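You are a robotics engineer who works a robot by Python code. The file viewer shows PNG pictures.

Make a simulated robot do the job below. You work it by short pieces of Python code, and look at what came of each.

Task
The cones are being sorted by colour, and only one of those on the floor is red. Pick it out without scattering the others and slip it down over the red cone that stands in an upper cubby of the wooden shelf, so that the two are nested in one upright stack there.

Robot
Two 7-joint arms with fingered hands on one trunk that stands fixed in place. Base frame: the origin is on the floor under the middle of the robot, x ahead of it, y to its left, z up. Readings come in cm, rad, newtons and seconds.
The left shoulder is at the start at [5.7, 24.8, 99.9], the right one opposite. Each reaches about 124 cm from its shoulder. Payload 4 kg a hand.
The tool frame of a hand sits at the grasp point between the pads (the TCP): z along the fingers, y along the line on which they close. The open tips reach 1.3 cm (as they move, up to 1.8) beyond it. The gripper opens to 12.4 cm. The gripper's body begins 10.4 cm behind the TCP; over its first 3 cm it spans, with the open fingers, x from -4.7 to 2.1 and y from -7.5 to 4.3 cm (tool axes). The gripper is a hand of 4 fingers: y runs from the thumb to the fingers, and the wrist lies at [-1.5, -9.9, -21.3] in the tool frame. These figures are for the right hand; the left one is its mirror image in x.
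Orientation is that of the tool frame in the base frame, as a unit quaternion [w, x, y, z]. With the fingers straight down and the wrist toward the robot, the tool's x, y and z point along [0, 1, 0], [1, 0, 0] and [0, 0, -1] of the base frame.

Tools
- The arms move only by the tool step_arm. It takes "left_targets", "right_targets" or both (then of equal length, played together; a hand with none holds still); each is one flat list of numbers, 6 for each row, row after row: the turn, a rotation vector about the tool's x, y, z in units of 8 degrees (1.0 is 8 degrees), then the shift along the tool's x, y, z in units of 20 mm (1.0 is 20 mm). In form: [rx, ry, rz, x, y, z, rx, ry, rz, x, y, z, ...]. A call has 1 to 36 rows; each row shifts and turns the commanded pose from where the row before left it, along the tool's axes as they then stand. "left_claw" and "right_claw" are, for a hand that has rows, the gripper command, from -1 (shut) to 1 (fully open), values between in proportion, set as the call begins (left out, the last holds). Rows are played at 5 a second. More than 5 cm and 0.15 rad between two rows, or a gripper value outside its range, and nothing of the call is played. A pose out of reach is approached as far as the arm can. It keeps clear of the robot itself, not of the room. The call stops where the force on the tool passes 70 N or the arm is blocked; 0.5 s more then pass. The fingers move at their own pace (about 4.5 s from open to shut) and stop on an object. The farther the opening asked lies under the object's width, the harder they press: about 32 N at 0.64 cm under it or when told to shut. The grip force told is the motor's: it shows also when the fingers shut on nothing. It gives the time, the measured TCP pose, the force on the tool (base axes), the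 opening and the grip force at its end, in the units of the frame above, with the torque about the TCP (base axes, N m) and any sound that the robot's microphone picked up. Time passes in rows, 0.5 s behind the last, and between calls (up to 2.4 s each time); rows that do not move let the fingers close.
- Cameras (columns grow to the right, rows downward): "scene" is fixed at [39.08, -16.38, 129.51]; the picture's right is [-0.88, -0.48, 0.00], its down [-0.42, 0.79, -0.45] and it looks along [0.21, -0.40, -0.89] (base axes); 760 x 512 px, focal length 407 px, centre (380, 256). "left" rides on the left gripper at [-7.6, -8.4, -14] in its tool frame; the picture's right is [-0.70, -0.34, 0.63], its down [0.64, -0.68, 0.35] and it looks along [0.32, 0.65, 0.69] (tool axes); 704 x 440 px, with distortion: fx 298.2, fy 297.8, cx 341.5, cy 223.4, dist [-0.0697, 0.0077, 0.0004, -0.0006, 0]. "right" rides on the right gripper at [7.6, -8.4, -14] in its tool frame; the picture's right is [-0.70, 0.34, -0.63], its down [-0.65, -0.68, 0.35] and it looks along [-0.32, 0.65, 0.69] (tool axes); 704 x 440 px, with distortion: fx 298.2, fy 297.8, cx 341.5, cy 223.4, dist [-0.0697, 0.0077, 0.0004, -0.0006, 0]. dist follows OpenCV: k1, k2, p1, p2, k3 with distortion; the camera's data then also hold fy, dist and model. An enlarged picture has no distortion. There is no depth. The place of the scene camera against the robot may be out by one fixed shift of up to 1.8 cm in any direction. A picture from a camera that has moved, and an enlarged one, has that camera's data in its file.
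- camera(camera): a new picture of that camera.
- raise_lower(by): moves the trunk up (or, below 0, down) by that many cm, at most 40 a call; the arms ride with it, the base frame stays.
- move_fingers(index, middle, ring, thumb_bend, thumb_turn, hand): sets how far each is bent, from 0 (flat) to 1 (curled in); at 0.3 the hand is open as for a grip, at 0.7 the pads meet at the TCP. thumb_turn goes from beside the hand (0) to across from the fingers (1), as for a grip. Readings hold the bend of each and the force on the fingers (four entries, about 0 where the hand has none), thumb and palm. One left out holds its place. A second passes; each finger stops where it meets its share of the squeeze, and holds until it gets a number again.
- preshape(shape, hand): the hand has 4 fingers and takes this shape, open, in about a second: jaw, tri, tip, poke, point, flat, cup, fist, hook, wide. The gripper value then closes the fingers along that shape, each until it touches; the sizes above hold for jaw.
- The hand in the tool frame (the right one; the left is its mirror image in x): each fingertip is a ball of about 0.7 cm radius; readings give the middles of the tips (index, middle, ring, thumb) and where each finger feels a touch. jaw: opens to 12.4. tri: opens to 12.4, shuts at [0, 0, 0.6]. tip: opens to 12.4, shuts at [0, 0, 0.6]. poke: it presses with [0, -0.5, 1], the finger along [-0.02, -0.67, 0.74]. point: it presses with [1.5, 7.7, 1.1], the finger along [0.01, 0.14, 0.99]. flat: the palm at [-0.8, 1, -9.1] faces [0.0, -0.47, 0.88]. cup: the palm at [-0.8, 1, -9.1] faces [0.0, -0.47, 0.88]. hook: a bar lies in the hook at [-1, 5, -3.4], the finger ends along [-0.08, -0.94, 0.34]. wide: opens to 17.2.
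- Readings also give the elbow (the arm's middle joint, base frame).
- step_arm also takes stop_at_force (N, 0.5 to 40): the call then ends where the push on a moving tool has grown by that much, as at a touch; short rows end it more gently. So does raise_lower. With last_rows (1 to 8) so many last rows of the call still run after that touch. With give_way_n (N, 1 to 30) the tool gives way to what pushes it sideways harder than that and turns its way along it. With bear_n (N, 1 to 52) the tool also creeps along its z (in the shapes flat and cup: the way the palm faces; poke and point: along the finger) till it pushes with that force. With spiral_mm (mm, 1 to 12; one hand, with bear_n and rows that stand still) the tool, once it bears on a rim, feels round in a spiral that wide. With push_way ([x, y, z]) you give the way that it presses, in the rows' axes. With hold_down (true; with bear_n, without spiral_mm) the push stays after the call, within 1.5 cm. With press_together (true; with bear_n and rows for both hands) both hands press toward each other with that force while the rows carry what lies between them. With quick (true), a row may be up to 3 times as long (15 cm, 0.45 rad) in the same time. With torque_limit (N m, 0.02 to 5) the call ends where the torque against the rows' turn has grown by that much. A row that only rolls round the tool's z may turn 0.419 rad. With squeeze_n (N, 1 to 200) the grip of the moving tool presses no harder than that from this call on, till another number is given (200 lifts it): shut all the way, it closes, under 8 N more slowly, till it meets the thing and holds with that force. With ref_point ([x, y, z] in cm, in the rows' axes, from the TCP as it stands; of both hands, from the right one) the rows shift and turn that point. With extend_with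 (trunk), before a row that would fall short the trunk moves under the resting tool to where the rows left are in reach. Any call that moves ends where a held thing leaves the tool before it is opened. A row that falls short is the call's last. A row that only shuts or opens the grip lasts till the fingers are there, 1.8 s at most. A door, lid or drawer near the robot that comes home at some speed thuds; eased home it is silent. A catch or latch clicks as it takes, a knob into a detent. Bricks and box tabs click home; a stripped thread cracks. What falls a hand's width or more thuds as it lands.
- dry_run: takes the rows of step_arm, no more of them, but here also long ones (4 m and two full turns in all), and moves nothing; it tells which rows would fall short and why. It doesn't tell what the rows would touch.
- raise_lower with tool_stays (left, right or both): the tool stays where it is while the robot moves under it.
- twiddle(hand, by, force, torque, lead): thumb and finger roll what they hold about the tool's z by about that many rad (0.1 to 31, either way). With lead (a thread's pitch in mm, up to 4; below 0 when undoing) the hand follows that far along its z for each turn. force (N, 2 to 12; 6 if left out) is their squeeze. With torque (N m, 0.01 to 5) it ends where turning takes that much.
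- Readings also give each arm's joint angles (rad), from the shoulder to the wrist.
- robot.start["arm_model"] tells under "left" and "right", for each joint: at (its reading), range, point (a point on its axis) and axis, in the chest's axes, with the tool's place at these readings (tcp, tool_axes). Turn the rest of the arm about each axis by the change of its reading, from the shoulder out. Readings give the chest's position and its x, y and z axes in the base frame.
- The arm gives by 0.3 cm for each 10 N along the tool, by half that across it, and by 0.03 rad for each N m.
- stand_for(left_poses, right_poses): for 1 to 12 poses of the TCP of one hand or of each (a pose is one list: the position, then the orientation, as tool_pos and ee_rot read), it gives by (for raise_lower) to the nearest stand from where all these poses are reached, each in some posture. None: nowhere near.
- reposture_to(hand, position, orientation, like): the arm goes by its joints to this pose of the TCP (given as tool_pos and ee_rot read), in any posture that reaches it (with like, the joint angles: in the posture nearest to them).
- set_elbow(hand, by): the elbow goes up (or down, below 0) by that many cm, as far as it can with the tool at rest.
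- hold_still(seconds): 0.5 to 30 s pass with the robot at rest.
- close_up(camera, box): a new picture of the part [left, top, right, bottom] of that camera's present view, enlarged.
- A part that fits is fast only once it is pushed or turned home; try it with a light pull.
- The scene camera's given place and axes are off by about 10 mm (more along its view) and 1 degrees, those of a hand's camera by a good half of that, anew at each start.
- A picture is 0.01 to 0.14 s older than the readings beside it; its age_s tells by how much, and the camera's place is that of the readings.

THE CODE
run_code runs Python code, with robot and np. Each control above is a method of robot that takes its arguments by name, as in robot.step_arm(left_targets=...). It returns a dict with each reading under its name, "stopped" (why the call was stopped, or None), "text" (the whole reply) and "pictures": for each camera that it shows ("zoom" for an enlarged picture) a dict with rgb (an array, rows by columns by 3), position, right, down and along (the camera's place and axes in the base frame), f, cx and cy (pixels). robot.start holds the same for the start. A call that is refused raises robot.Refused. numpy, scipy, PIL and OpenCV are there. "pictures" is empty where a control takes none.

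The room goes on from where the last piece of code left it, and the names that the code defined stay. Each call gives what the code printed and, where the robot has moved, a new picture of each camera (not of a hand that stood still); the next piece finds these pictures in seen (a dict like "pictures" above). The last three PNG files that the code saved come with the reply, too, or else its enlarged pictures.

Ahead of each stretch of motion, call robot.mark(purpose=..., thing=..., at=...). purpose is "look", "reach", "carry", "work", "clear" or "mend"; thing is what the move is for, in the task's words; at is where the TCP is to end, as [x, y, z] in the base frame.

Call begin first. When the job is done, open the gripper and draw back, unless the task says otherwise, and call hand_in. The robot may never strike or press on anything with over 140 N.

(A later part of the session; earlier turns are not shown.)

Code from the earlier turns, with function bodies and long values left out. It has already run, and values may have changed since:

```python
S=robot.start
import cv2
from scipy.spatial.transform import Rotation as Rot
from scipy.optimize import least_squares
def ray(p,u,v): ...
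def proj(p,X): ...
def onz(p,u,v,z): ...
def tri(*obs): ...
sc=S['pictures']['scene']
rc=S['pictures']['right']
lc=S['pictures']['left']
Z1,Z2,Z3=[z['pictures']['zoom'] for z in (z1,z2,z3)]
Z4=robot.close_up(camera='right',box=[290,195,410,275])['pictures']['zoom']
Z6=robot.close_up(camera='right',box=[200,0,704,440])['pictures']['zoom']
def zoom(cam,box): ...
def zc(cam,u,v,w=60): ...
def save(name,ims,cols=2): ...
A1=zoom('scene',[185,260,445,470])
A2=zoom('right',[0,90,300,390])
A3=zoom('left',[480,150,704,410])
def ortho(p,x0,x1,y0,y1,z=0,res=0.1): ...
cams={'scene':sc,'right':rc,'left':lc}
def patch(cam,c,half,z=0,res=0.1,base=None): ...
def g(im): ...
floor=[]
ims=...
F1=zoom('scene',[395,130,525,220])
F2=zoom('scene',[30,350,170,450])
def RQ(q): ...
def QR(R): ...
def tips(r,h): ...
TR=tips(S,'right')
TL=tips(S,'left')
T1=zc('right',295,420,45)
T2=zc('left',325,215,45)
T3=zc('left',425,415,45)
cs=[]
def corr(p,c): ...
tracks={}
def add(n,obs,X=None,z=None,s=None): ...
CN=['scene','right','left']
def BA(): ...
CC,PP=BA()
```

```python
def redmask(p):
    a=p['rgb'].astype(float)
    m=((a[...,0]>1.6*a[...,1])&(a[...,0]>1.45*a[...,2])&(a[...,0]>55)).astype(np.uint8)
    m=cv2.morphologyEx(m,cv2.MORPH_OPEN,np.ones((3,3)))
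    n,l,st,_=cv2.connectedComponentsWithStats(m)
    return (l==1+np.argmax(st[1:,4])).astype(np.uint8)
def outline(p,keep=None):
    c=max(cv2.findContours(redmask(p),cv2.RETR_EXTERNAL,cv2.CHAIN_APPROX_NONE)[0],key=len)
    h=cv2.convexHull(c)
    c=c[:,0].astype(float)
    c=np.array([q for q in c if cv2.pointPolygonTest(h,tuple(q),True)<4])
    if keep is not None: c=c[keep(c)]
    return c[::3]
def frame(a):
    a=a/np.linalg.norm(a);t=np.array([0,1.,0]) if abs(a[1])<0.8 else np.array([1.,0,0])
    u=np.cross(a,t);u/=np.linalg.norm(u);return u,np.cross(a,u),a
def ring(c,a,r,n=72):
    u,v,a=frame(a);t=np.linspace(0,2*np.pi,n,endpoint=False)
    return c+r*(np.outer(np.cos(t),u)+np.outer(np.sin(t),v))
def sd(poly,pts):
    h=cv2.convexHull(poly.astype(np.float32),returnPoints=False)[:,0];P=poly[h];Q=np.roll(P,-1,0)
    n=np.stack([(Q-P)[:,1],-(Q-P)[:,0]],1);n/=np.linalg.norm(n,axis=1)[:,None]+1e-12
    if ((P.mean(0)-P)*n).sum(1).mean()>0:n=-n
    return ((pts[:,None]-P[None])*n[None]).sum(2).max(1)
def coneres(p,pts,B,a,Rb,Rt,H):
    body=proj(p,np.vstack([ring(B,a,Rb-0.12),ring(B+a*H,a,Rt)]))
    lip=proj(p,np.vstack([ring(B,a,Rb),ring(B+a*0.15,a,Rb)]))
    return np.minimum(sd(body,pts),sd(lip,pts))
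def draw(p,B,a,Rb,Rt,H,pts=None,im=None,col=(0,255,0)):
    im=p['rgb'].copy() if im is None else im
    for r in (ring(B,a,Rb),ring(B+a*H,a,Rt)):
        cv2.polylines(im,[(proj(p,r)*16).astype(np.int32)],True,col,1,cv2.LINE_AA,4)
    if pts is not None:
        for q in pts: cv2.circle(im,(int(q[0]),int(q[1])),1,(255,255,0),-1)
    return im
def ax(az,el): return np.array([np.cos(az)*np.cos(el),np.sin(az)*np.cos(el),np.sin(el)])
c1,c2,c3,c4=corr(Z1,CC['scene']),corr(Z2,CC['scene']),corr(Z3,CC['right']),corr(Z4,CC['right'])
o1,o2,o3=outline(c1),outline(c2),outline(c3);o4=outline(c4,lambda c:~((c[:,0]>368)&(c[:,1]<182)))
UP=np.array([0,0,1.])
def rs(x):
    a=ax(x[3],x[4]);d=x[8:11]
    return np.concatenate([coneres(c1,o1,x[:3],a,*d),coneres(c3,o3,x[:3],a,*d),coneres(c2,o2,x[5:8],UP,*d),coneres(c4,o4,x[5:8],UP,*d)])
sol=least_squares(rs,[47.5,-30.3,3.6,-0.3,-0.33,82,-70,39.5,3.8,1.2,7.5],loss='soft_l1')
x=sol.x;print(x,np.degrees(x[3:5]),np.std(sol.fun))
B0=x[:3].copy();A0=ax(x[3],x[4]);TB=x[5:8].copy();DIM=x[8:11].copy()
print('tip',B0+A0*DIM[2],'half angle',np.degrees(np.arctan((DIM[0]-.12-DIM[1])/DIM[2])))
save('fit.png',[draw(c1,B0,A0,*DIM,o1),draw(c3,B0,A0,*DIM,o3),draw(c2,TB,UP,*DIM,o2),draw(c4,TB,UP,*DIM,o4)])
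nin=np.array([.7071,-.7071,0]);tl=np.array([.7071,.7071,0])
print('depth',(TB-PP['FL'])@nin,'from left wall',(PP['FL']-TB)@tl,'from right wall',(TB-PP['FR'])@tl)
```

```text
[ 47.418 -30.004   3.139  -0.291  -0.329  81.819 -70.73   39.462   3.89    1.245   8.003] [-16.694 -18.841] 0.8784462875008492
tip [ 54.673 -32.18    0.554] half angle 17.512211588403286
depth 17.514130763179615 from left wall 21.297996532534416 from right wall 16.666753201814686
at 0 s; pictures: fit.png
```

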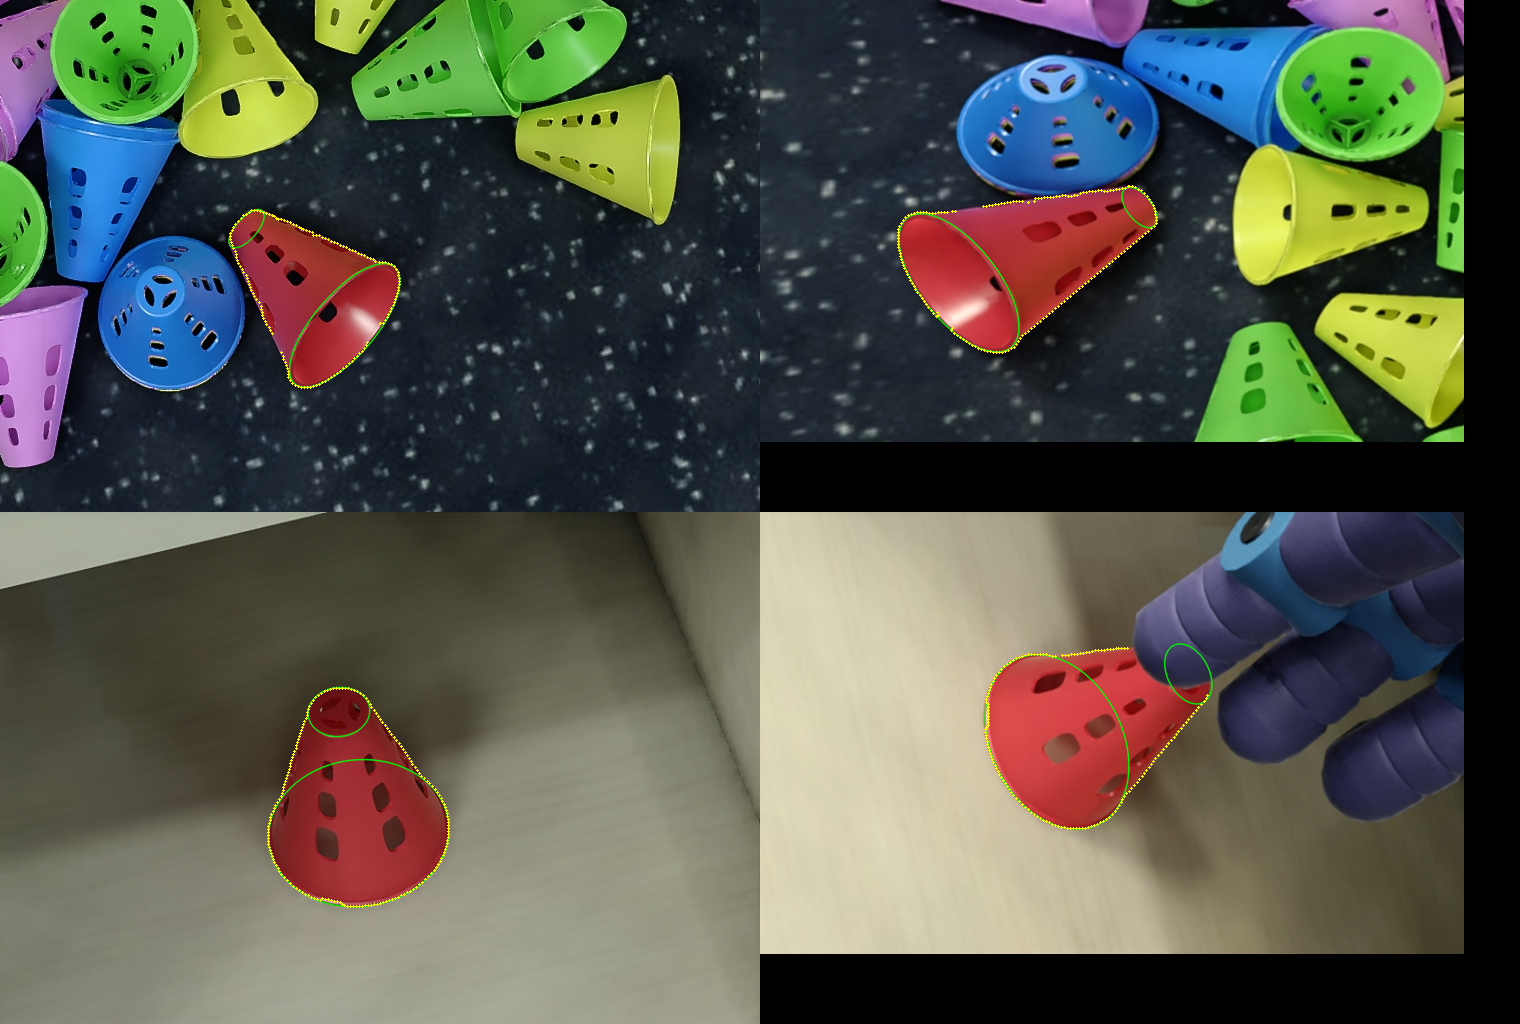

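```python
R0=RQ(S['right_ee_rot']);P0=np.array(S['right_tool_pos'])
f1=corr(F1,CC['scene']);rcc=corr(rc,CC['right']);scc=corr(sc,CC['scene'])
for n,a,b in [('tIP',(521,424),(318,396)),('tMCP',(494,334),(387,351)),('tbase',(465,160),(530,280)),('iDIP',(82,276),(378,198)),('iPIP',(106,220),(410,179)),('iMCP',(240,127),(490,195))]:
    X,e=tri((f1,*a),(rcc,*b));print(n,R0.T@(X-P0),e)
# neighbours: base centre / tip centre pixels
NB={}
def lying(n,b,t):
    Bp=onz(c1,*b,3.67);Tp=onz(c1,*t,1.18);a=(Tp-Bp);print(n,Bp,Tp,np.linalg.norm(a));NB[n]=(Bp,a/np.linalg.norm(a))
lying('yellow1',(248,117),(222,-20));lying('green1',(492,45),(363,97));lying('yellow2',(664,149),(524,137));lying('blueL',(108,122),(82,272))
lying('red',(344,325),(247,229));NB.pop('red')
NB['stack']=(np.array([56.09,-26.52,0.7]),UP)
im=c1['rgb'].copy();im3=c3['rgb'].copy()
for n,(b,a) in NB.items(): draw(c1,b,a,*DIM,im=im);draw(c3,b,a,*DIM,im=im3)
save('n.png',[im,im3])
W=zoom('scene',[400,20,700,230]);save('w.png',[W])
print(proj(corr(W,CC['scene']),P0+R0@[-1.5,-9.9,-21.3]),W['f']/((P0+R0@[-1.5,-9.9,-21.3]-scc['position'])@scc['along']))
print('robot part',onz(scc,437,476,0),onz(scc,437,476,25))
```

```text
tIP [ 1.003 -5.853 -2.44 ] [0.01, 0.01]
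tMCP [ 1.489 -4.379 -6.212] [0.02, 0.02]
tbase [  0.625  -2.115 -10.766] [0.14, 0.14]
iDIP [ 1.472  7.148 -1.608] [0.04, 0.04]
iPIP [ 1.807  6.453 -4.907] [0.03, 0.03]
iMCP [ 0.563  3.467 -9.164] [0.15, 0.15]
yellow1 [ 57.05  -36.951   3.67 ] [ 62.415 -43.365   1.18 ] 8.725072170849945
green1 [ 47.116 -46.604   3.67 ] [ 52.298 -41.274   1.18 ] 7.839536372314542
yellow2 [ 36.462 -45.895   3.67 ] [ 43.465 -43.47    1.18 ] 7.818555377403422
blueL [ 63.612 -33.185   3.67 ] [ 61.283 -26.007   1.18 ] 7.946925390254129
red [ 47.441 -29.922   3.67 ] [ 54.544 -32.089   1.18 ] 7.832045710851045
[[414.191 219.17 ]] 21.50830838303491
robot part [ 23.236 -19.305   0.   ] [ 26.349 -18.838  25.   ]
at 0 s; pictures: n.png, w.png
```

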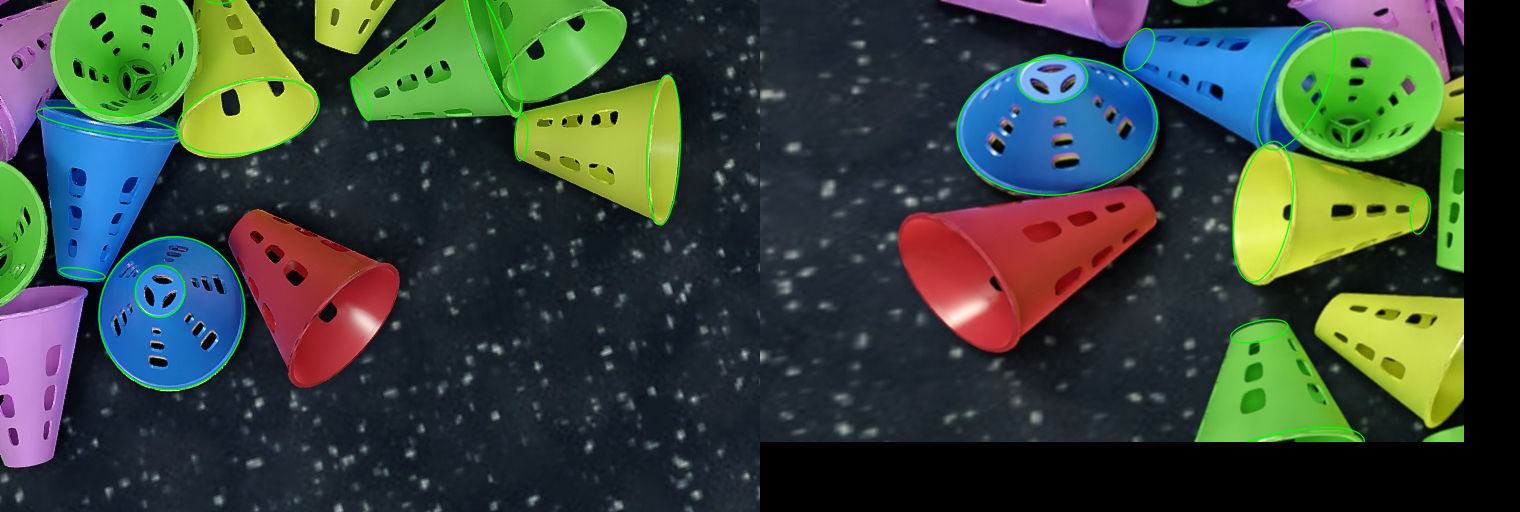

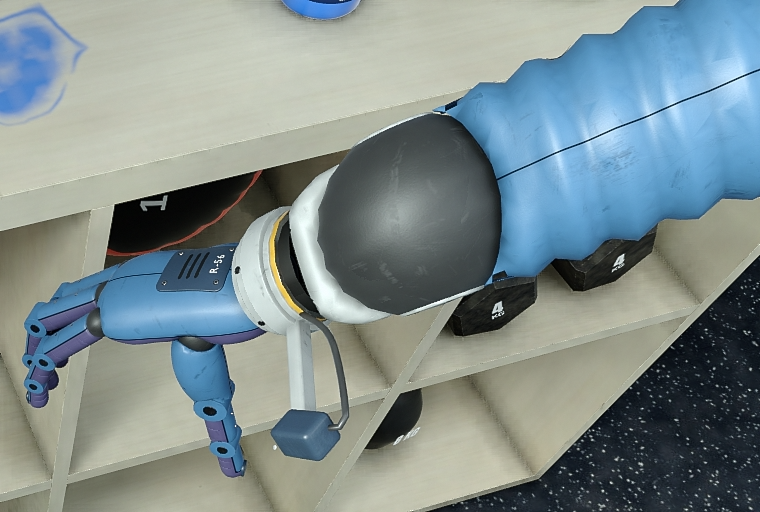

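```python
RB,RT,HH=3.88,1.24,8.0
def sdcone(P,B,a):
    d=P-B;t=d@a;r=np.linalg.norm(d-np.outer(t,a),axis=1)
    q=np.stack([r,t],1)
    def seg(p0,p1):
        p0=np.array(p0);e=np.array(p1)-p0;s=np.clip((q-p0)@e/(e@e),0,1);return np.linalg.norm(q-p0-s[:,None]*e,axis=1)
    dd=np.minimum.reduce([seg((0,0),(RB,0)),seg((RB-.12,0),(RT,HH)),seg((RT,HH),(0,HH))])
    ins=(t>0)&(t<HH)&(r<RB-.12+(RT-RB+.12)*t/HH)
    return np.where(ins,-dd,dd)
CH={'thumb':([[.6,-2.1,-10.8],[.45,-4.4,-6.2],[.2,-5.85,-2.44],[0,-6.9,.05]],[1.7,1.2,.98,.8]),
    'index':([[.55,3.5,-9.2],[.9,6.45,-4.9],[.8,7.15,-1.6],[.8,6.9,.5]],[1.3,1.05,.88,.72]),
    'middle':([[-1.3,3.9,-9.0],[-1.1,7.6,-5.1],[-1.,8.0,-1.6],[-.9,6.9,.5]],[1.3,1.05,.88,.72]),
    'ring':([[-3.3,3.5,-9.2],[-2.9,6.7,-5.2],[-2.7,7.4,-2],[-2.6,7,0]],[1.3,1.05,.88,.72])}
def handpts(gap,parts=('thumb','index','middle')):
    out={}
    for n in parts:
        P,r=CH[n];P=np.array(P);d=P[-1]-P[0];L=np.hypot(d[1],d[2])
        y=(gap/2+.7)*(-1 if n=='thumb' else 1)
        da=np.arcsin((y-P[0,1])/L)-np.arcsin(d[1]/L)
        P=P[0]+(P-P[0])@Rot.from_rotvec([-da,0,0]).as_matrix().T
        s=np.linspace(0,3,19)
        out[n]=(np.stack([np.interp(s,range(4),P[:,k]) for k in range(3)],1),np.interp(s,range(4),r))
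    out['body']=(np.array([[-1.5,-9.9,-21.3],[-1.5,-5,-14.7],[-1.5,-1.5,-12.5],[-3.3,3.5,-9.2],[-3.0,1,-4.6],[-3.2,0,-11],[8.2,-9.6,-15.3]]),np.array([4.9,3.4,3.2,1.3,1.1,1.5,2.0]))
    return out
B0=np.array([47.43,-29.95,3.68]);A0=ax(np.radians(-16.8),np.radians(-18.3))
def grasp(B,a,t,th,ph,be=0,zc_=0.8,yo=0):
    s=np.cross(UP,a);s/=np.linalg.norm(s);u=np.cross(a,s)
    R=np.stack([a,-s,-u],1)
    R=R@Rot.from_euler('XYZ',[ph,-th,be],degrees=True).as_matrix()
    return B+a*t-R@[0,yo,zc_],R
def clear(p,R,gap,parts=('thumb','index','middle')):
    o={}
    for n,(P,r) in handpts(gap,parts).items():
        Wd=p+P@R.T
        for m,(b,a) in list(NB.items())+[('red',(B0,A0))]:
            k=m if m!='red' else 'red_'+n
            o[k]=min(o.get(k,99),(sdcone(Wd,b,a)-r).min())
        o['floor']=min(o.get('floor',99),(Wd[:,2]-r).min())
        o['shelf']=min(o.get('shelf',99),((Wd-B0)@A0+0.35-r).min())
    return {k:round(float(v),1) for k,v in o.items() if v<4}
for t in (2.5,3):
  for th in (10,15,20):
    for ph in (0,10,17,24):
        p,R=grasp(B0,A0,t,th,ph)
        print(t,th,ph,R[:,2].round(2),clear(p,R,8.0))
```

```text
2.5 10 0 [-0.45  0.14 -0.88] {'yellow1': 3.7, 'stack': 0.1, 'red_thumb': 0.8, 'floor': 1.6, 'shelf': -0.3, 'red_index': 1.2, 'red_middle': 0.7, 'red_body': 1.0}
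2.5 10 10 [-0.4   0.3  -0.87] {'yellow1': 3.4, 'green1': 3.6, 'stack': 0.7, 'red_thumb': 0.8, 'floor': 0.8, 'shelf': -0.3, 'red_index': 1.2, 'red_middle': 0.7, 'red_body': 1.0}
2.5 10 17 [-0.36  0.41 -0.84] {'yellow1': 3.2, 'green1': 3.1, 'stack': 0.9, 'red_thumb': 0.8, 'floor': 0.3, 'shelf': -0.3, 'red_index': 1.2, 'red_middle': 0.7, 'red_body': 1.0}
2.5 10 24 [-0.31  0.51 -0.8 ] {'yellow1': 3.0, 'green1': 2.6, 'stack': 1.1, 'red_thumb': 0.8, 'floor': -0.2, 'shelf': -0.3, 'red_index': 1.2, 'red_middle': 0.7, 'red_body': 1.0}
2.5 15 0 [-0.53  0.16 -0.84] {'yellow1': 3.3, 'stack': -0.2, 'red_thumb': 0.8, 'floor': 1.6, 'shelf': 0.2, 'red_index': 1.2, 'red_middle': 0.7, 'red_body': 1.3}
2.5 15 10 [-0.47  0.32 -0.82] {'yellow1': 2.8, 'green1': 3.5, 'stack': 0.5, 'red_thumb': 0.8, 'floor': 0.8, 'shelf': 0.2, 'red_index': 1.2, 'red_middle': 0.7, 'red_body': 1.3}
2.5 15 17 [-0.43  0.43 -0.8 ] {'yellow1': 2.5, 'green1': 2.9, 'stack': 0.8, 'red_thumb': 0.8, 'floor': 0.3, 'shelf': 0.2, 'red_index': 1.2, 'red_middle': 0.7, 'red_body': 1.3}
2.5 15 24 [-0.39  0.53 -0.76] {'yellow1': 2.3, 'green1': 2.3, 'stack': 1.0, 'red_thumb': 0.8, 'floor': -0.2, 'shelf': 0.2, 'red_index': 1.2, 'red_middle': 0.7, 'red_body': 1.3}
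2.5 20 0 [-0.59  0.18 -0.78] {'yellow1': 2.8, 'green1': 3.9, 'stack': -0.5, 'red_thumb': 0.8, 'floor': 1.5, 'shelf': 0.8, 'red_index': 1.2, 'red_middle': 0.7, 'red_body': 1.7}
2.5 20 10 [-0.54  0.33 -0.77] {'yellow1': 2.2, 'green1': 3.2, 'stack': 0.2, 'red_thumb': 0.8, 'floor': 0.7, 'shelf': 0.8, 'red_index': 1.2, 'red_middle': 0.7, 'red_body': 1.7}
2.5 20 17 [-0.5   0.44 -0.75] {'yellow1': 1.8, 'green1': 2.6, 'stack': 0.6, 'red_thumb': 0.8, 'floor': 0.2, 'shelf': 0.8, 'red_index': 1.2, 'red_middle': 0.7, 'red_body': 1.7}
2.5 20 24 [-0.46  0.54 -0.71] {'yellow1': 1.5, 'green1': 2.1, 'stack': 0.9, 'red_thumb': 0.8, 'floor': -0.3, 'shelf': 0.8, 'red_index': 1.2, 'red_middle': 0.7, 'red_body': 1.7}
3 10 0 [-0.45  0.14 -0.88] {'yellow1': 3.2, 'green1': 3.9, 'stack': -0.2, 'red_thumb': 0.9, 'floor': 1.5, 'shelf': 0.2, 'red_index': 1.3, 'red_middle': 0.8, 'red_body': 1.2}
3 10 10 [-0.4   0.3  -0.87] {'yellow1': 2.9, 'green1': 3.4, 'stack': 0.3, 'red_thumb': 0.9, 'floor': 0.7, 'shelf': 0.2, 'red_index': 1.3, 'red_middle': 0.8, 'red_body': 1.2}
3 10 17 [-0.36  0.41 -0.84] {'yellow1': 2.7, 'green1': 2.9, 'stack': 0.5, 'red_thumb': 0.9, 'floor': 0.2, 'shelf': 0.2, 'red_index': 1.3, 'red_middle': 0.8, 'red_body': 1.2}
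3 10 24 [-0.31  0.51 -0.8 ] {'yellow1': 2.5, 'green1': 2.3, 'stack': 0.7, 'red_thumb': 0.9, 'floor': -0.3, 'shelf': 0.2, 'red_index': 1.3, 'red_middle': 0.8, 'red_body': 1.2}
3 15 0 [-0.53  0.16 -0.84] {'yellow1': 2.8, 'green1': 3.7, 'stack': -0.5, 'red_thumb': 0.9, 'floor': 1.4, 'shelf': 0.7, 'red_index': 1.3, 'red_middle': 0.8, 'red_body': 1.6}
3 15 10 [-0.47  0.32 -0.82] {'yellow1': 2.4, 'green1': 3.2, 'stack': 0.1, 'red_thumb': 0.9, 'floor': 0.6, 'shelf': 0.7, 'red_index': 1.3, 'red_middle': 0.8, 'red_body': 1.6}
3 15 17 [-0.43  0.43 -0.8 ] {'yellow1': 2.1, 'green1': 2.6, 'stack': 0.4, 'red_thumb': 0.9, 'floor': 0.1, 'shelf': 0.7, 'red_index': 1.3, 'red_middle': 0.8, 'red_body': 1.6}
3 15 24 [-0.39  0.53 -0.76] {'yellow1': 1.8, 'green1': 2.1, 'stack': 0.6, 'red_thumb': 0.9, 'floor': -0.4, 'shelf': 0.7, 'red_index': 1.3, 'red_middle': 0.8, 'red_body': 1.6}
3 20 0 [-0.59  0.18 -0.78] {'yellow1': 2.4, 'green1': 3.6, 'stack': -0.8, 'red_thumb': 0.9, 'floor': 1.4, 'shelf': 1.3, 'red_index': 1.3, 'red_middle': 0.8, 'red_body': 1.8}
3 20 10 [-0.54  0.33 -0.77] {'yellow1': 1.7, 'green1': 3.0, 'stack': -0.1, 'red_thumb': 0.9, 'floor': 0.6, 'shelf': 1.3, 'red_index': 1.3, 'red_middle': 0.8, 'red_body': 1.8}
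3 20 17 [-0.5   0.44 -0.75] {'yellow1': 1.4, 'green1': 2.4, 'stack': 0.2, 'red_thumb': 0.9, 'floor': 0.1, 'shelf': 1.3, 'red_index': 1.3, 'red_middle': 0.8, 'red_body': 1.8}
3 20 24 [-0.46  0.54 -0.71] {'yellow1': 1.1, 'green1': 1.8, 'stack': 0.5, 'red_thumb': 0.9, 'floor': -0.4, 'shelf': 1.3, 'red_index': 1.3, 'red_middle': 0.8, 'red_body': 1.8}
at 0 s; pictures: none, as the robot has not moved
```

```python
PG,RG=grasp(B0,A0,2.3,17,12,0,0.9,-0.15)
print(PG,RG,clear(PG,RG,7.8))
for nm,d in [('toolz',-RG[:,2]),('up',UP),('mix',np.array([0,-.2,.98]))]:
    for s in (1,2,3,5,8): print(nm,s,clear(PG+d*s,RG,7.8))
Bt=RG.T@(B0-PG);At=RG.T@A0
def place(psi,Bt,At,base):
    # tool orientation with cone axis up and tool z at azimuth psi
    zt=np.array([0,0,1.])-At*At[2];zt/=np.linalg.norm(zt)
    M=np.stack([At,zt,np.cross(At,zt)],1)
    h=ax(np.radians(psi),0);N=np.stack([UP,h,np.cross(UP,h)],1)
    R=N@M.T
    return base-R@Bt,R
def pose(p,R): return [float(v) for v in p]+QR(R)
print(robot.stand_for(right_poses=[pose(PG,RG)])['text'])
for psi in (-40,-20,0,20):
    p,R=place(psi,Bt,At,TB+[0,0,1])
    print(psi,p,robot.stand_for(right_poses=[pose(PG,RG),pose(p,R),pose(p+[0,0,10],R)])['text'])
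def row(p0,Ra,p1,Rb):
    return list(Rot.from_matrix(Ra.T@Rb).as_rotvec()/np.radians(8))+list(Ra.T@(p1-p0)/2)
print(np.degrees(Rot.from_matrix(R0.T@RG).magnitude()))
print(robot.dry_run(right_targets=[float(v) for v in row(P0,R0,PG+[0,0,12],RG)+row(PG+[0,0,12],RG,PG,RG)]))
```

```text
[ 49.909 -31.039   3.645] [[ 0.801 -0.345 -0.489]
 [-0.178 -0.918  0.355]
 [-0.572 -0.197 -0.796]] {'yellow1': 2.6, 'green1': 3.3, 'stack': 0.7, 'red_thumb': 0.5, 'floor': 0.7, 'shelf': 0.3, 'red_index': 1.1, 'red_middle': 0.7, 'red_body': 1.5}
toolz 1 {'yellow1': 2.5, 'green1': 3.3, 'stack': 0.7, 'red_thumb': 0.8, 'floor': 1.5, 'shelf': 0.6, 'red_index': 1.3, 'red_middle': 0.9, 'red_body': 2.5}
toolz 2 {'yellow1': 2.5, 'green1': 3.4, 'stack': 0.7, 'red_thumb': 1.1, 'floor': 2.3, 'shelf': 0.9, 'red_index': 1.5, 'red_middle': 1.3, 'red_body': 3.5}
toolz 3 {'yellow1': 2.4, 'green1': 3.5, 'stack': 0.7, 'red_thumb': 1.7, 'floor': 3.1, 'shelf': 1.2, 'red_index': 2.0, 'red_middle': 1.8}
toolz 5 {'yellow1': 2.6, 'stack': 0.7, 'red_thumb': 3.1, 'shelf': 1.8, 'red_index': 3.2, 'red_middle': 3.1}
toolz 8 {'yellow1': 2.8, 'stack': 1.6, 'shelf': 2.6}
up 1 {'yellow1': 3.2, 'green1': 3.8, 'stack': 1.0, 'red_thumb': 0.8, 'floor': 1.7, 'shelf': -0.0, 'red_index': 0.9, 'red_middle': 0.5, 'red_body': 2.2}
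up 2 {'yellow1': 3.7, 'stack': 1.3, 'red_thumb': 1.1, 'floor': 2.7, 'shelf': -0.3, 'red_index': 0.8, 'red_middle': 0.5, 'red_body': 3.1}
up 3 {'stack': 1.6, 'red_thumb': 1.6, 'floor': 3.7, 'shelf': -0.7, 'red_index': 0.9, 'red_middle': 0.6, 'red_body': 4.0}
up 5 {'stack': 2.4, 'red_thumb': 2.6, 'shelf': -1.3, 'red_index': 1.6, 'red_middle': 1.6}
up 8 {'shelf': -2.2, 'red_index': 3.2, 'red_middle': 3.8}
mix 1 {'yellow1': 3.1, 'green1': 3.6, 'stack': 1.1, 'red_thumb': 0.6, 'floor': 1.7, 'shelf': 0.0, 'red_index': 1.1, 'red_middle': 0.7, 'red_body': 2.3}
mix 2 {'yellow1': 3.5, 'stack': 1.5, 'red_thumb': 0.8, 'floor': 2.7, 'shelf': -0.2, 'red_index': 1.2, 'red_middle': 0.9, 'red_body': 3.2}
mix 3 {'yellow1': 4.0, 'stack': 1.9, 'red_thumb': 1.2, 'floor': 3.7, 'shelf': -0.5, 'red_index': 1.5, 'red_middle': 1.2}
mix 5 {'stack': 2.7, 'red_thumb': 2.2, 'shelf': -1.0, 'red_index': 2.4, 'red_middle': 2.3}
mix 8 {'shelf': -1.7}
by: -10.0
-40 [ 81.063 -70.291  43.025] by: -10.0
-20 [ 80.958 -70.576  43.025] by: -10.0
0 [ 80.958 -70.88   43.025] by: -10.0
20 [ 81.061 -71.165  43.025] by: -10.0
111.30076710995827
{'stopped': None, 'text': 'every row is in reach\nright fingertips at the last pose, as now bent (base frame): [[48.0, -37.3, 1.6], [46.6, -37.0, 2.6], [45.5, -37.0, 3.9], [52.3, -24.6, 5.1]]', 'every row is in reach': '', 'right fingertips at the last pose, as now bent (base frame)': [[48.0, -37.3, 1.6], [46.6, -37.0, 2.6], [45.5, -37.0, 3.9], [52.3, -24.6, 5.1]], 'pictures': {}}
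at 0 s; pictures: scene
```

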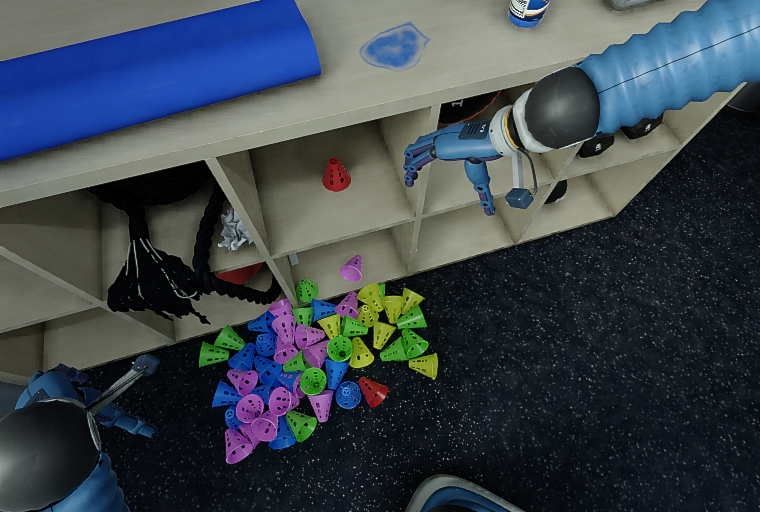

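```python
AM=S['arm_model']['right'];Q0=np.array(AM['at']);JP=np.array(AM['point']);JA=np.array(AM['axis']);JA/=np.linalg.norm(JA,axis=1)[:,None];RNG=np.array(AM['range'])
def fk(q,cp,cR):
    R=np.eye(3);t=np.zeros(3);pts=[];axs=[]
    for i in range(7):
        pts.append(R@JP[i]+t);axs.append(R@JA[i])
        Ri=Rot.from_rotvec(JA[i]*(q[i]-Q0[i])).as_matrix()
        t=t+R@(JP[i]-Ri@JP[i]);R=R@Ri
    return cp+cR@(R@AM['tcp']+t),cR@R@np.array(AM['tool_axes']).T,cp+np.array(pts)@cR.T,np.array(axs)@cR.T
def ik(q,p,Rt,cp,cR,it=15):
    q=q.copy()
    for _ in range(it):
        x,R,P,A=fk(q,cp,cR)
        e=np.r_[(p-x)/50,Rot.from_matrix(Rt@R.T).as_rotvec()]
        J=np.vstack([np.cross(A,x-P).T/50,A.T])
        q=np.clip(q+J.T@np.linalg.solve(J@J.T+1e-3*np.eye(6),e),RNG[:,0],RNG[:,1])
    return q,np.linalg.norm(e),P
cp0=np.array(S['chest position']);cR0=np.array(S['chest axes']).T
print(fk(Q0,cp0,cR0)[0])
def slerp(Ra,Rb,s): return Ra@Rot.from_rotvec(Rot.from_matrix(Ra.T@Rb).as_rotvec()*s).as_matrix()
cp1=cp0+[0,0,-10]
def sim(q,way,cp,cR,n=20,every=5):
    for (pa,Ra),(pb,Rb) in zip(way,way[1:]):
        for k in range(1,n+1):
            q,e,P=ik(q,pa+(pb-pa)*k/n,slerp(Ra,Rb,k/n),cp,cR)
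            if k%every==0: print(k,q.round(2),round(e,3),'elbow',P[3].round(0),'wrist',P[5].round(0))
    return q
qg=sim(Q0,[(P0+[0,0,-10],R0),(PG+[0,-2,12],RG),(PG,RG)],cp1,cR0)
for psi in (-40,-20,0):
    p,R=place(psi,Bt,At,TB+[0,0,1]);print('psi',psi,np.degrees(Rot.from_matrix(RG.T@R).magnitude()))
    sim(qg,[(PG,RG),(PG+[0,-2,15],RG),(p+[0,0,11]-25*nin,R),(p+[0,0,11],R),(p,R)],cp1,cR0,every=10)
```

```text
[ 47.242 -55.682  75.275]
5 [ 0.47  1.63 -0.64  2.35  0.8  -1.21  1.39] 0.0 elbow [  8. -77.  91.] wrist [ 43. -47.  75.]
10 [ 0.51  1.17 -0.7   2.17  0.68 -1.77  1.63] 0.0 elbow [ 15. -72.  69.] wrist [ 49. -39.  63.]
15 [ 0.52  0.86 -0.75  1.87  0.67 -2.01  1.92] 0.0 elbow [ 19. -63.  56.] wrist [ 57. -34.  50.]
20 [ 0.59  0.66 -0.85  1.47  0.85 -2.01  2.26] 0.002 elbow [ 23. -54.  51.] wrist [ 63. -31.  35.]
5 [ 0.6   0.63 -0.87  1.41  0.83 -1.96  2.24] 0.0 elbow [ 24. -53.  50.] wrist [ 63. -31.  32.]
10 [ 0.6   0.59 -0.89  1.33  0.8  -1.92  2.22] 0.0 elbow [ 24. -51.  49.] wrist [ 63. -30.  29.]
15 [ 0.6   0.56 -0.91  1.25  0.78 -1.87  2.2 ] 0.0 elbow [ 25. -50.  48.] wrist [ 63. -30.  26.]
20 [ 0.61  0.52 -0.92  1.16  0.76 -1.82  2.17] 0.0 elbow [ 25. -48.  47.] wrist [ 63. -29.  23.]
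psi -40 112.13019203738527
10 [ 0.6   0.61 -0.88  1.37  0.82 -1.94  2.23] 0.0 elbow [ 24. -52.  49.] wrist [ 63. -30.  31.]
20 [ 0.65  0.72 -0.92  1.54  0.95 -2.01  2.32] 0.004 elbow [ 24. -57.  53.] wrist [ 63. -31.  38.]
10 [ 0.76  0.99 -1.04  2.03  0.55 -2.01  3.  ] 0.032 elbow [ 23. -67.  64.] wrist [ 54. -31.  56.]
20 [ 0.34  0.67 -0.37  2.07 -0.74 -2.    2.77] 0.0 elbow [ 14. -56.  49.] wrist [ 54. -32.  59.]
10 [ 0.45  0.7  -0.31  1.83 -0.63 -1.82  2.79] 0.0 elbow [ 18. -57.  51.] wrist [ 63. -40.  59.]
20 [ 0.62  0.69 -0.3   1.55 -0.58 -1.62  2.8 ] 0.0 elbow [ 24. -57.  54.] wrist [ 71. -49.  59.]
10 [ 0.59  0.67 -0.32  1.47 -0.61 -1.57  2.88] 0.0 elbow [ 24. -56.  52.] wrist [ 71. -49.  53.]
20 [ 0.58  0.63 -0.35  1.38 -0.64 -1.52  2.96] 0.0 elbow [ 24. -55.  51.] wrist [ 71. -49.  48.]
psi -20 109.02568161407594
10 [ 0.6   0.61 -0.88  1.37  0.82 -1.94  2.23] 0.0 elbow [ 24. -52.  49.] wrist [ 63. -30.  31.]
20 [ 0.65  0.72 -0.92  1.54  0.95 -2.01  2.32] 0.004 elbow [ 24. -57.  53.] wrist [ 63. -31.  38.]
10 [ 0.59  1.03 -0.87  2.09  0.44 -1.89  2.82] 0.0 elbow [ 18. -68.  63.] wrist [ 51. -33.  57.]
20 [ 0.29  1.01 -0.51  2.18 -0.46 -1.78  3.  ] 0.004 elbow [ 11. -68.  61.] wrist [ 47. -36.  59.]
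10 [ 0.39  1.02 -0.46  1.94 -0.37 -1.57  2.98] 0.0 elbow [ 14. -68.  62.] wrist [ 56. -45.  59.]
20 [ 0.55  0.98 -0.47  1.66 -0.33 -1.35  2.93] 0.0 elbow [ 18. -67.  62.] wrist [ 65. -54.  59.]
10 [ 0.53  0.93 -0.5   1.59 -0.39 -1.31  3.  ] 0.0 elbow [ 18. -66.  60.] wrist [ 65. -54.  53.]
20 [ 0.48  0.83 -0.43  1.5  -0.5  -1.23  3.  ] 0.001 elbow [ 18. -62.  56.] wrist [ 65. -54.  48.]
psi 0 108.37261142824516
10 [ 0.6   0.61 -0.88  1.37  0.82 -1.94  2.23] 0.0 elbow [ 24. -52.  49.] wrist [ 63. -30.  31.]
20 [ 0.65  0.72 -0.92  1.54  0.95 -2.01  2.32] 0.004 elbow [ 24. -57.  53.] wrist [ 63. -31.  38.]
10 [ 0.53  1.1  -0.83  2.13  0.44 -1.68  2.71] 0.0 elbow [ 16. -70.  66.] wrist [ 49. -36.  57.]
20 [-0.    1.11 -0.26  2.21 -0.44 -1.33  3.  ] 0.002 elbow [  4. -71.  66.] wrist [ 42. -43.  59.]
10 [ 0.16  1.11 -0.26  1.97 -0.34 -1.13  2.97] 0.0 elbow [  8. -71.  66.] wrist [ 51. -52.  59.]
20 [ 0.38  1.06 -0.32  1.68 -0.28 -0.92  2.88] 0.0 elbow [ 13. -70.  64.] wrist [ 60. -61.  59.]
10 [ 0.37  1.   -0.34  1.6  -0.38 -0.87  2.93] 0.0 elbow [ 13. -68.  61.] wrist [ 60. -61.  53.]
20 [ 0.36  0.93 -0.35  1.52 -0.48 -0.81  2.99] 0.0 elbow [ 13. -66.  59.] wrist [ 60. -61.  48.]
at 0 s; pictures: none, as the robot has not moved
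```

```python
robot.mark(purpose='reach',thing='red cone on the floor',at=[float(v) for v in PG])
r=robot.preshape(shape='tri',hand='right')
r=robot.raise_lower(by=-10)
print(r['text'])
def cur(r): return np.array(r['right_tool_pos']),RQ(r['right_ee_rot'])
def rows(way):
    return [float(v) for (a,Ra),(b,Rb) in zip(way,way[1:]) for v in row(a,Ra,b,Rb)]
PRE=PG+np.array([0.6,-1.6,9])
for psi in (-35,-20,0):
    p,R=place(psi,Bt,At,TB+[0,0,1])
    print(psi,robot.dry_run(right_targets=rows([cur(r),(PRE,RG),(PG,RG),(PRE,RG),(p+[0,0,11]-25*nin,R),(p+[0,0,11],R),(p,R)]))['text'])
```

```text
time_s: 2.7
left_tool_pos: [75.61, -4.63, 60.2]
left_ee_rot: [-0.001, 0.707, 0.707, 0.0]
left_ft_force: [0.1, -1.1, 0.1]
left_wrist_torque: [-0.01, -0.03, -0.03]
left_finger_gap: 12.35
left_grip_force: 0.1
left_shape: jaw
left_bend: [0.3, 0.3, 0.3, 0.3, 0.98]
left_finger forces: [0.0, 0.1, 0.0, 0.0, 0.0, 0.0]
left_fingertips: [[-0.82, 6.89, 0.54], [0.89, 6.93, 0.54], [2.59, 6.97, 0.03], [0.01, -6.86, 0.15]]
left_joint angles: [0.97, -0.117, -0.485, 1.922, -0.141, -1.906, 0.435]
left_elbow: [39.36, 17.27, 46.66]
right_tool_pos: [47.41, -56.06, 64.9]
right_ee_rot: [0.0, 0.708, 0.706, 0.001]
right_ft_force: [-0.4, 0.0, -0.9]
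right_wrist_torque: [0.03, -0.01, -0.03]
right_finger_gap: 12.38
right_grip_force: 0.0
right_shape: tri
right_bend: [0.3, 0.3, 0.95, 0.3, 0.98]
right_finger forces: [0.1, 0.1, 0.0, 0.1, 0.0, 0.1]
right_fingertips: [[0.89, 6.92, 0.53], [-0.87, 6.94, 0.53], [-2.38, -1.09, -6.58], [0.02, -6.9, 0.05]]
right_joint angles: [0.763, 2.218, -0.834, 2.405, 1.052, -0.361, 0.984]
right_elbow: [0.54, -68.02, 115.92]
trunk travel left (down, up): [-6.8, 41.0]
chest position: [5.36, -0.39, 89.39]
chest axes: [[0.921, 0.0015, -0.3896], [0.0, 1.0, 0.004], [0.3896, -0.0037, 0.921]]
-35 right hand would fall short: row 4, 5 (row 4: joint 6, 7 at its end (1 is at the shoulder); short by 22.1 cm and 0.908 rad; another posture of the arm reaches the last pose; with extend_with the robot looks for a place from which the rows are in reach)
right fingertips at the last pose, as now bent (base frame): [[77.7, -76.2, 43.7], [77.3, -75.9, 42.0], [75.9, -65.2, 42.6], [85.0, -64.5, 42.9]]
-20 every row is in reach
right fingertips at the last pose, as now bent (base frame): [[79.3, -77.1, 43.7], [78.8, -76.9, 41.9], [74.7, -67.0, 42.6], [83.4, -63.9, 42.9]]
0 every row is in reach
right fingertips at the last pose, as now bent (base frame): [[81.7, -77.6, 43.7], [81.2, -77.6, 41.9], [73.9, -69.6, 42.6], [81.0, -63.8, 42.9]]
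at 3 s; pictures: scene, right, left
```

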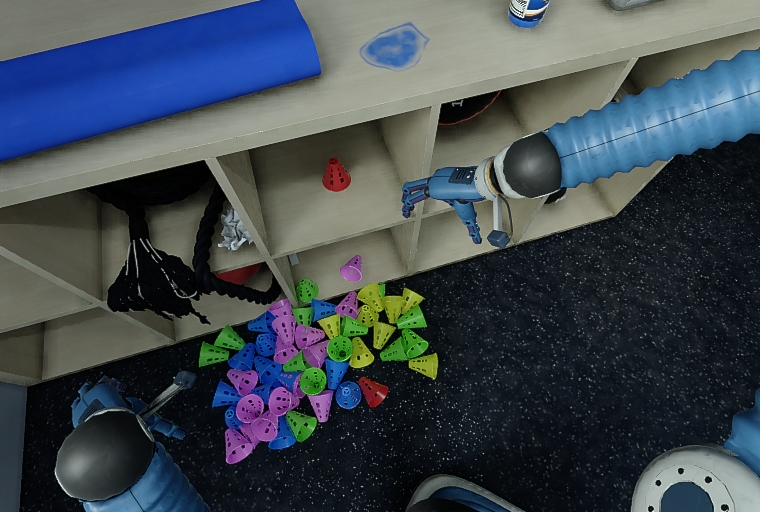

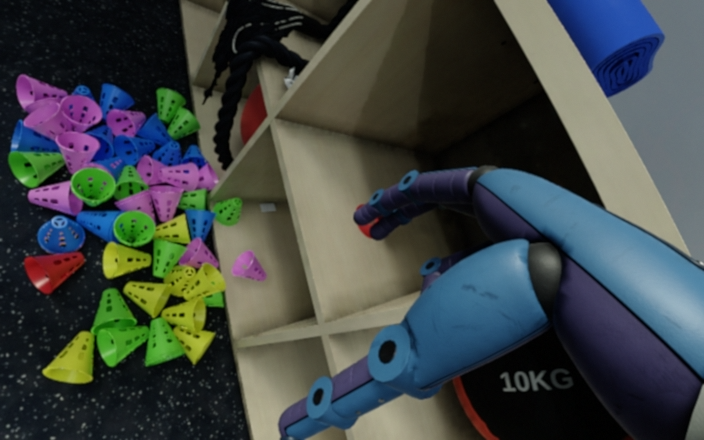

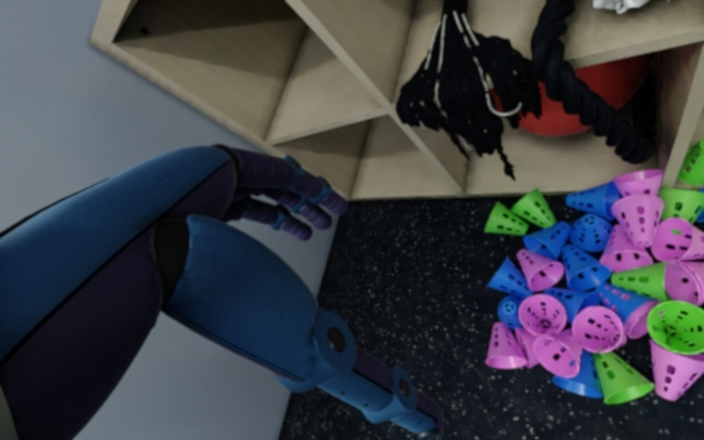

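```python
def ease(n,k=3):
    w=np.minimum(1,np.minimum(np.arange(n)+.7,n-np.arange(n)-.3)/k);return np.r_[0,np.cumsum(w)/w.sum()]
def line(a,b,n,k=3): return [(a[0]+(b[0]-a[0])*s,slerp(a[1],b[1],s)) for s in ease(n,k)]
def chk(rw):
    a=np.reshape(rw,(-1,6));return len(a),(np.linalg.norm(a[:,:3],axis=1).max()*np.radians(8)).round(3),(np.linalg.norm(a[:,3:],axis=1).max()*2).round(2)
rw=rows(line(cur(r),(PRE,RG),22));print(chk(rw))
d=robot.dry_run(right_targets=rw);print(d['text'])
if 'every row' in d['text']:
    r=robot.step_arm(right_targets=rw,right_claw=0.26)
def rep(r):
    print(r['stopped'],{k[6:]:v for k,v in r.items() if k.startswith('right')},r['time_s'])
    print([l for l in r['text'].split('\n') if not l.startswith(('left','right'))])
rep(r);print(PRE,np.degrees(Rot.from_matrix(RG.T@cur(r)[1]).as_rotvec()))
```

```text
(22, np.float64(0.1), np.float64(2.96))
every row is in reach
right fingertips at the last pose, as now bent (base frame): [[48.5, -38.9, 10.3], [47.0, -38.6, 11.3], [52.1, -33.5, 19.4], [52.7, -26.2, 13.8]]
None {'tool_pos': [50.46, -32.43, 12.6], 'ee_rot': [-0.147, 0.938, -0.139, -0.282], 'ft_force': [-0.2, 1.0, 1.1], 'wrist_torque': [-0.04, 0.01, -0.01], 'finger_gap': 7.81, 'grip_force': 0.0, 'shape': 'tri', 'bend': [0.44, 0.45, 0.95, 0.45, 0.99], 'finger forces': [0.0, 0.1, 0.0, 0.0, 0.0, 0.1], 'fingertips': [[0.91, 4.67, 0.49], [-0.87, 4.65, 0.53], [-2.4, -1.08, -6.63], [0.03, -4.73, 0.38]], 'joint angles': [0.871, 0.752, -1.108, 1.529, 1.028, -1.876, 2.389], 'elbow': [28.79, -58.05, 52.96], "joints allow a turn about the tool's z of": [0.698, -5.061]} 8.2
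['time_s: 8.2', 'trunk travel left (down, up): [-6.8, 41.0]', 'chest position: [5.69, -0.34, 89.31]', 'chest axes: [[0.9198, 0.0012, -0.3923], [0.0, 1.0, 0.003], [0.3923, -0.0028, 0.9198]]']
[ 50.509 -32.639  12.645] [-0.062  0.129 -0.079]
at 8 s; pictures: scene, right
```

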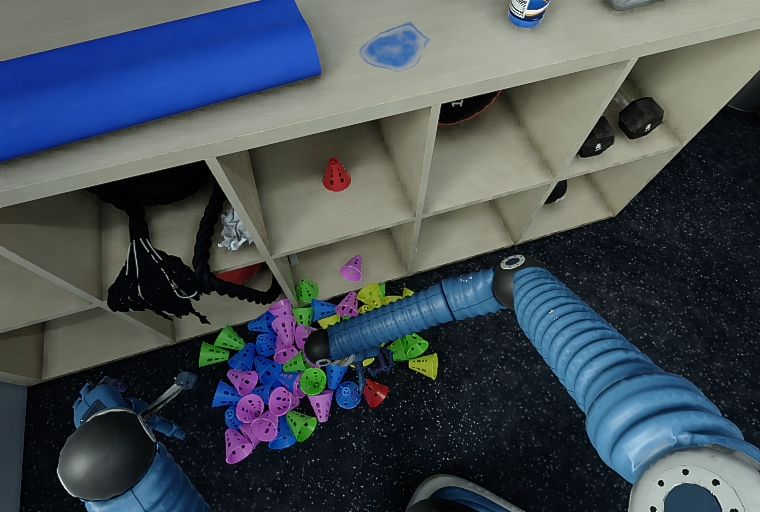

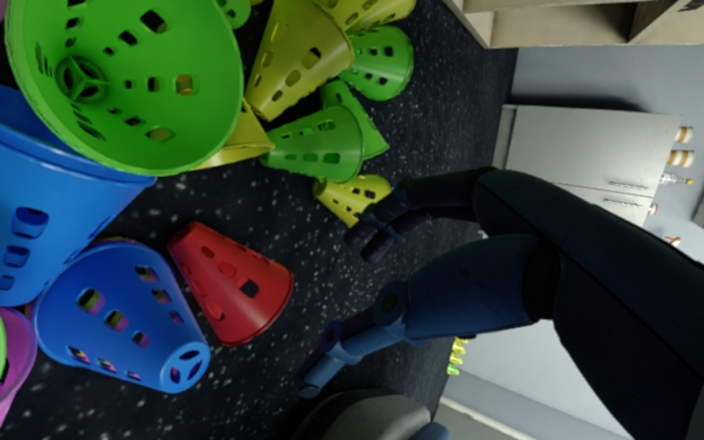

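```python
H1=seen['right'];r1=r
Z7=zoom('right',[20,190,400,430]);Z8=zoom('scene',[290,325,410,415])
h1=corr(H1,CC['right']);c7=corr(Z7,CC['right']);c8=corr(Z8,CC['scene'])
im=draw(c7,B0,A0,RB,RT,HH)
for n,(b,a) in NB.items(): draw(c7,b,a,RB,RT,HH,im=im)
for X in tips(r,'right'): cv2.circle(im,tuple(int(v) for v in proj(c7,X)[0]),3,(255,255,0),-1)
im8=c8['rgb'].copy()
for X in list(tips(r,'right'))+[h1['position']]: cv2.circle(im8,tuple(int(v) for v in proj(c8,X)[0]),3,(255,255,0),-1)
gam=lambda a,g=0.65:(255*(a/255.)**g).astype(np.uint8)
save('p.png',[gam(im)]);save('p2.png',[im8])
a1,a2,a3=corr(A1,CC['scene']),corr(A2,CC['right']),corr(A3,CC['left'])
print('green inv1 rim centre',tri((a1,441,216),(a2,267,221)))
print('green inv2 rim centre',tri((a1,375,296),(a2,212,169),(a3,619,303)))
print('pink rim centre',tri((a1,366,240),(a3,620,237)))
print('camera at grasp',PG+RG@(cur(r)[1].T@(h1['position']-cur(r)[0])),cur(r)[1].T@(h1['position']-cur(r)[0]))
print('housing px',proj(f1,P0+R0@[8.2,-9.6,-15.3]),f1['f']/((P0+R0@[8.2,-9.6,-15.3]-f1['position'])@f1['along']))
```

```text
green inv1 rim centre (array([ 64.  , -36.35,   7.72]), [0.03, 0.03])
green inv2 rim centre (array([ 66.04, -24.47,   7.71]), [0.15, 0.08, 0.12])
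pink rim centre (array([ 70.73, -29.59,   7.59]), [0.06, 0.06])
camera at grasp [ 66.481 -29.557  11.326] [  8.614  -8.596 -13.701]
housing px [[703.825 410.032]] 48.40669440142822
at 8 s; pictures: p.png, p2.png
```

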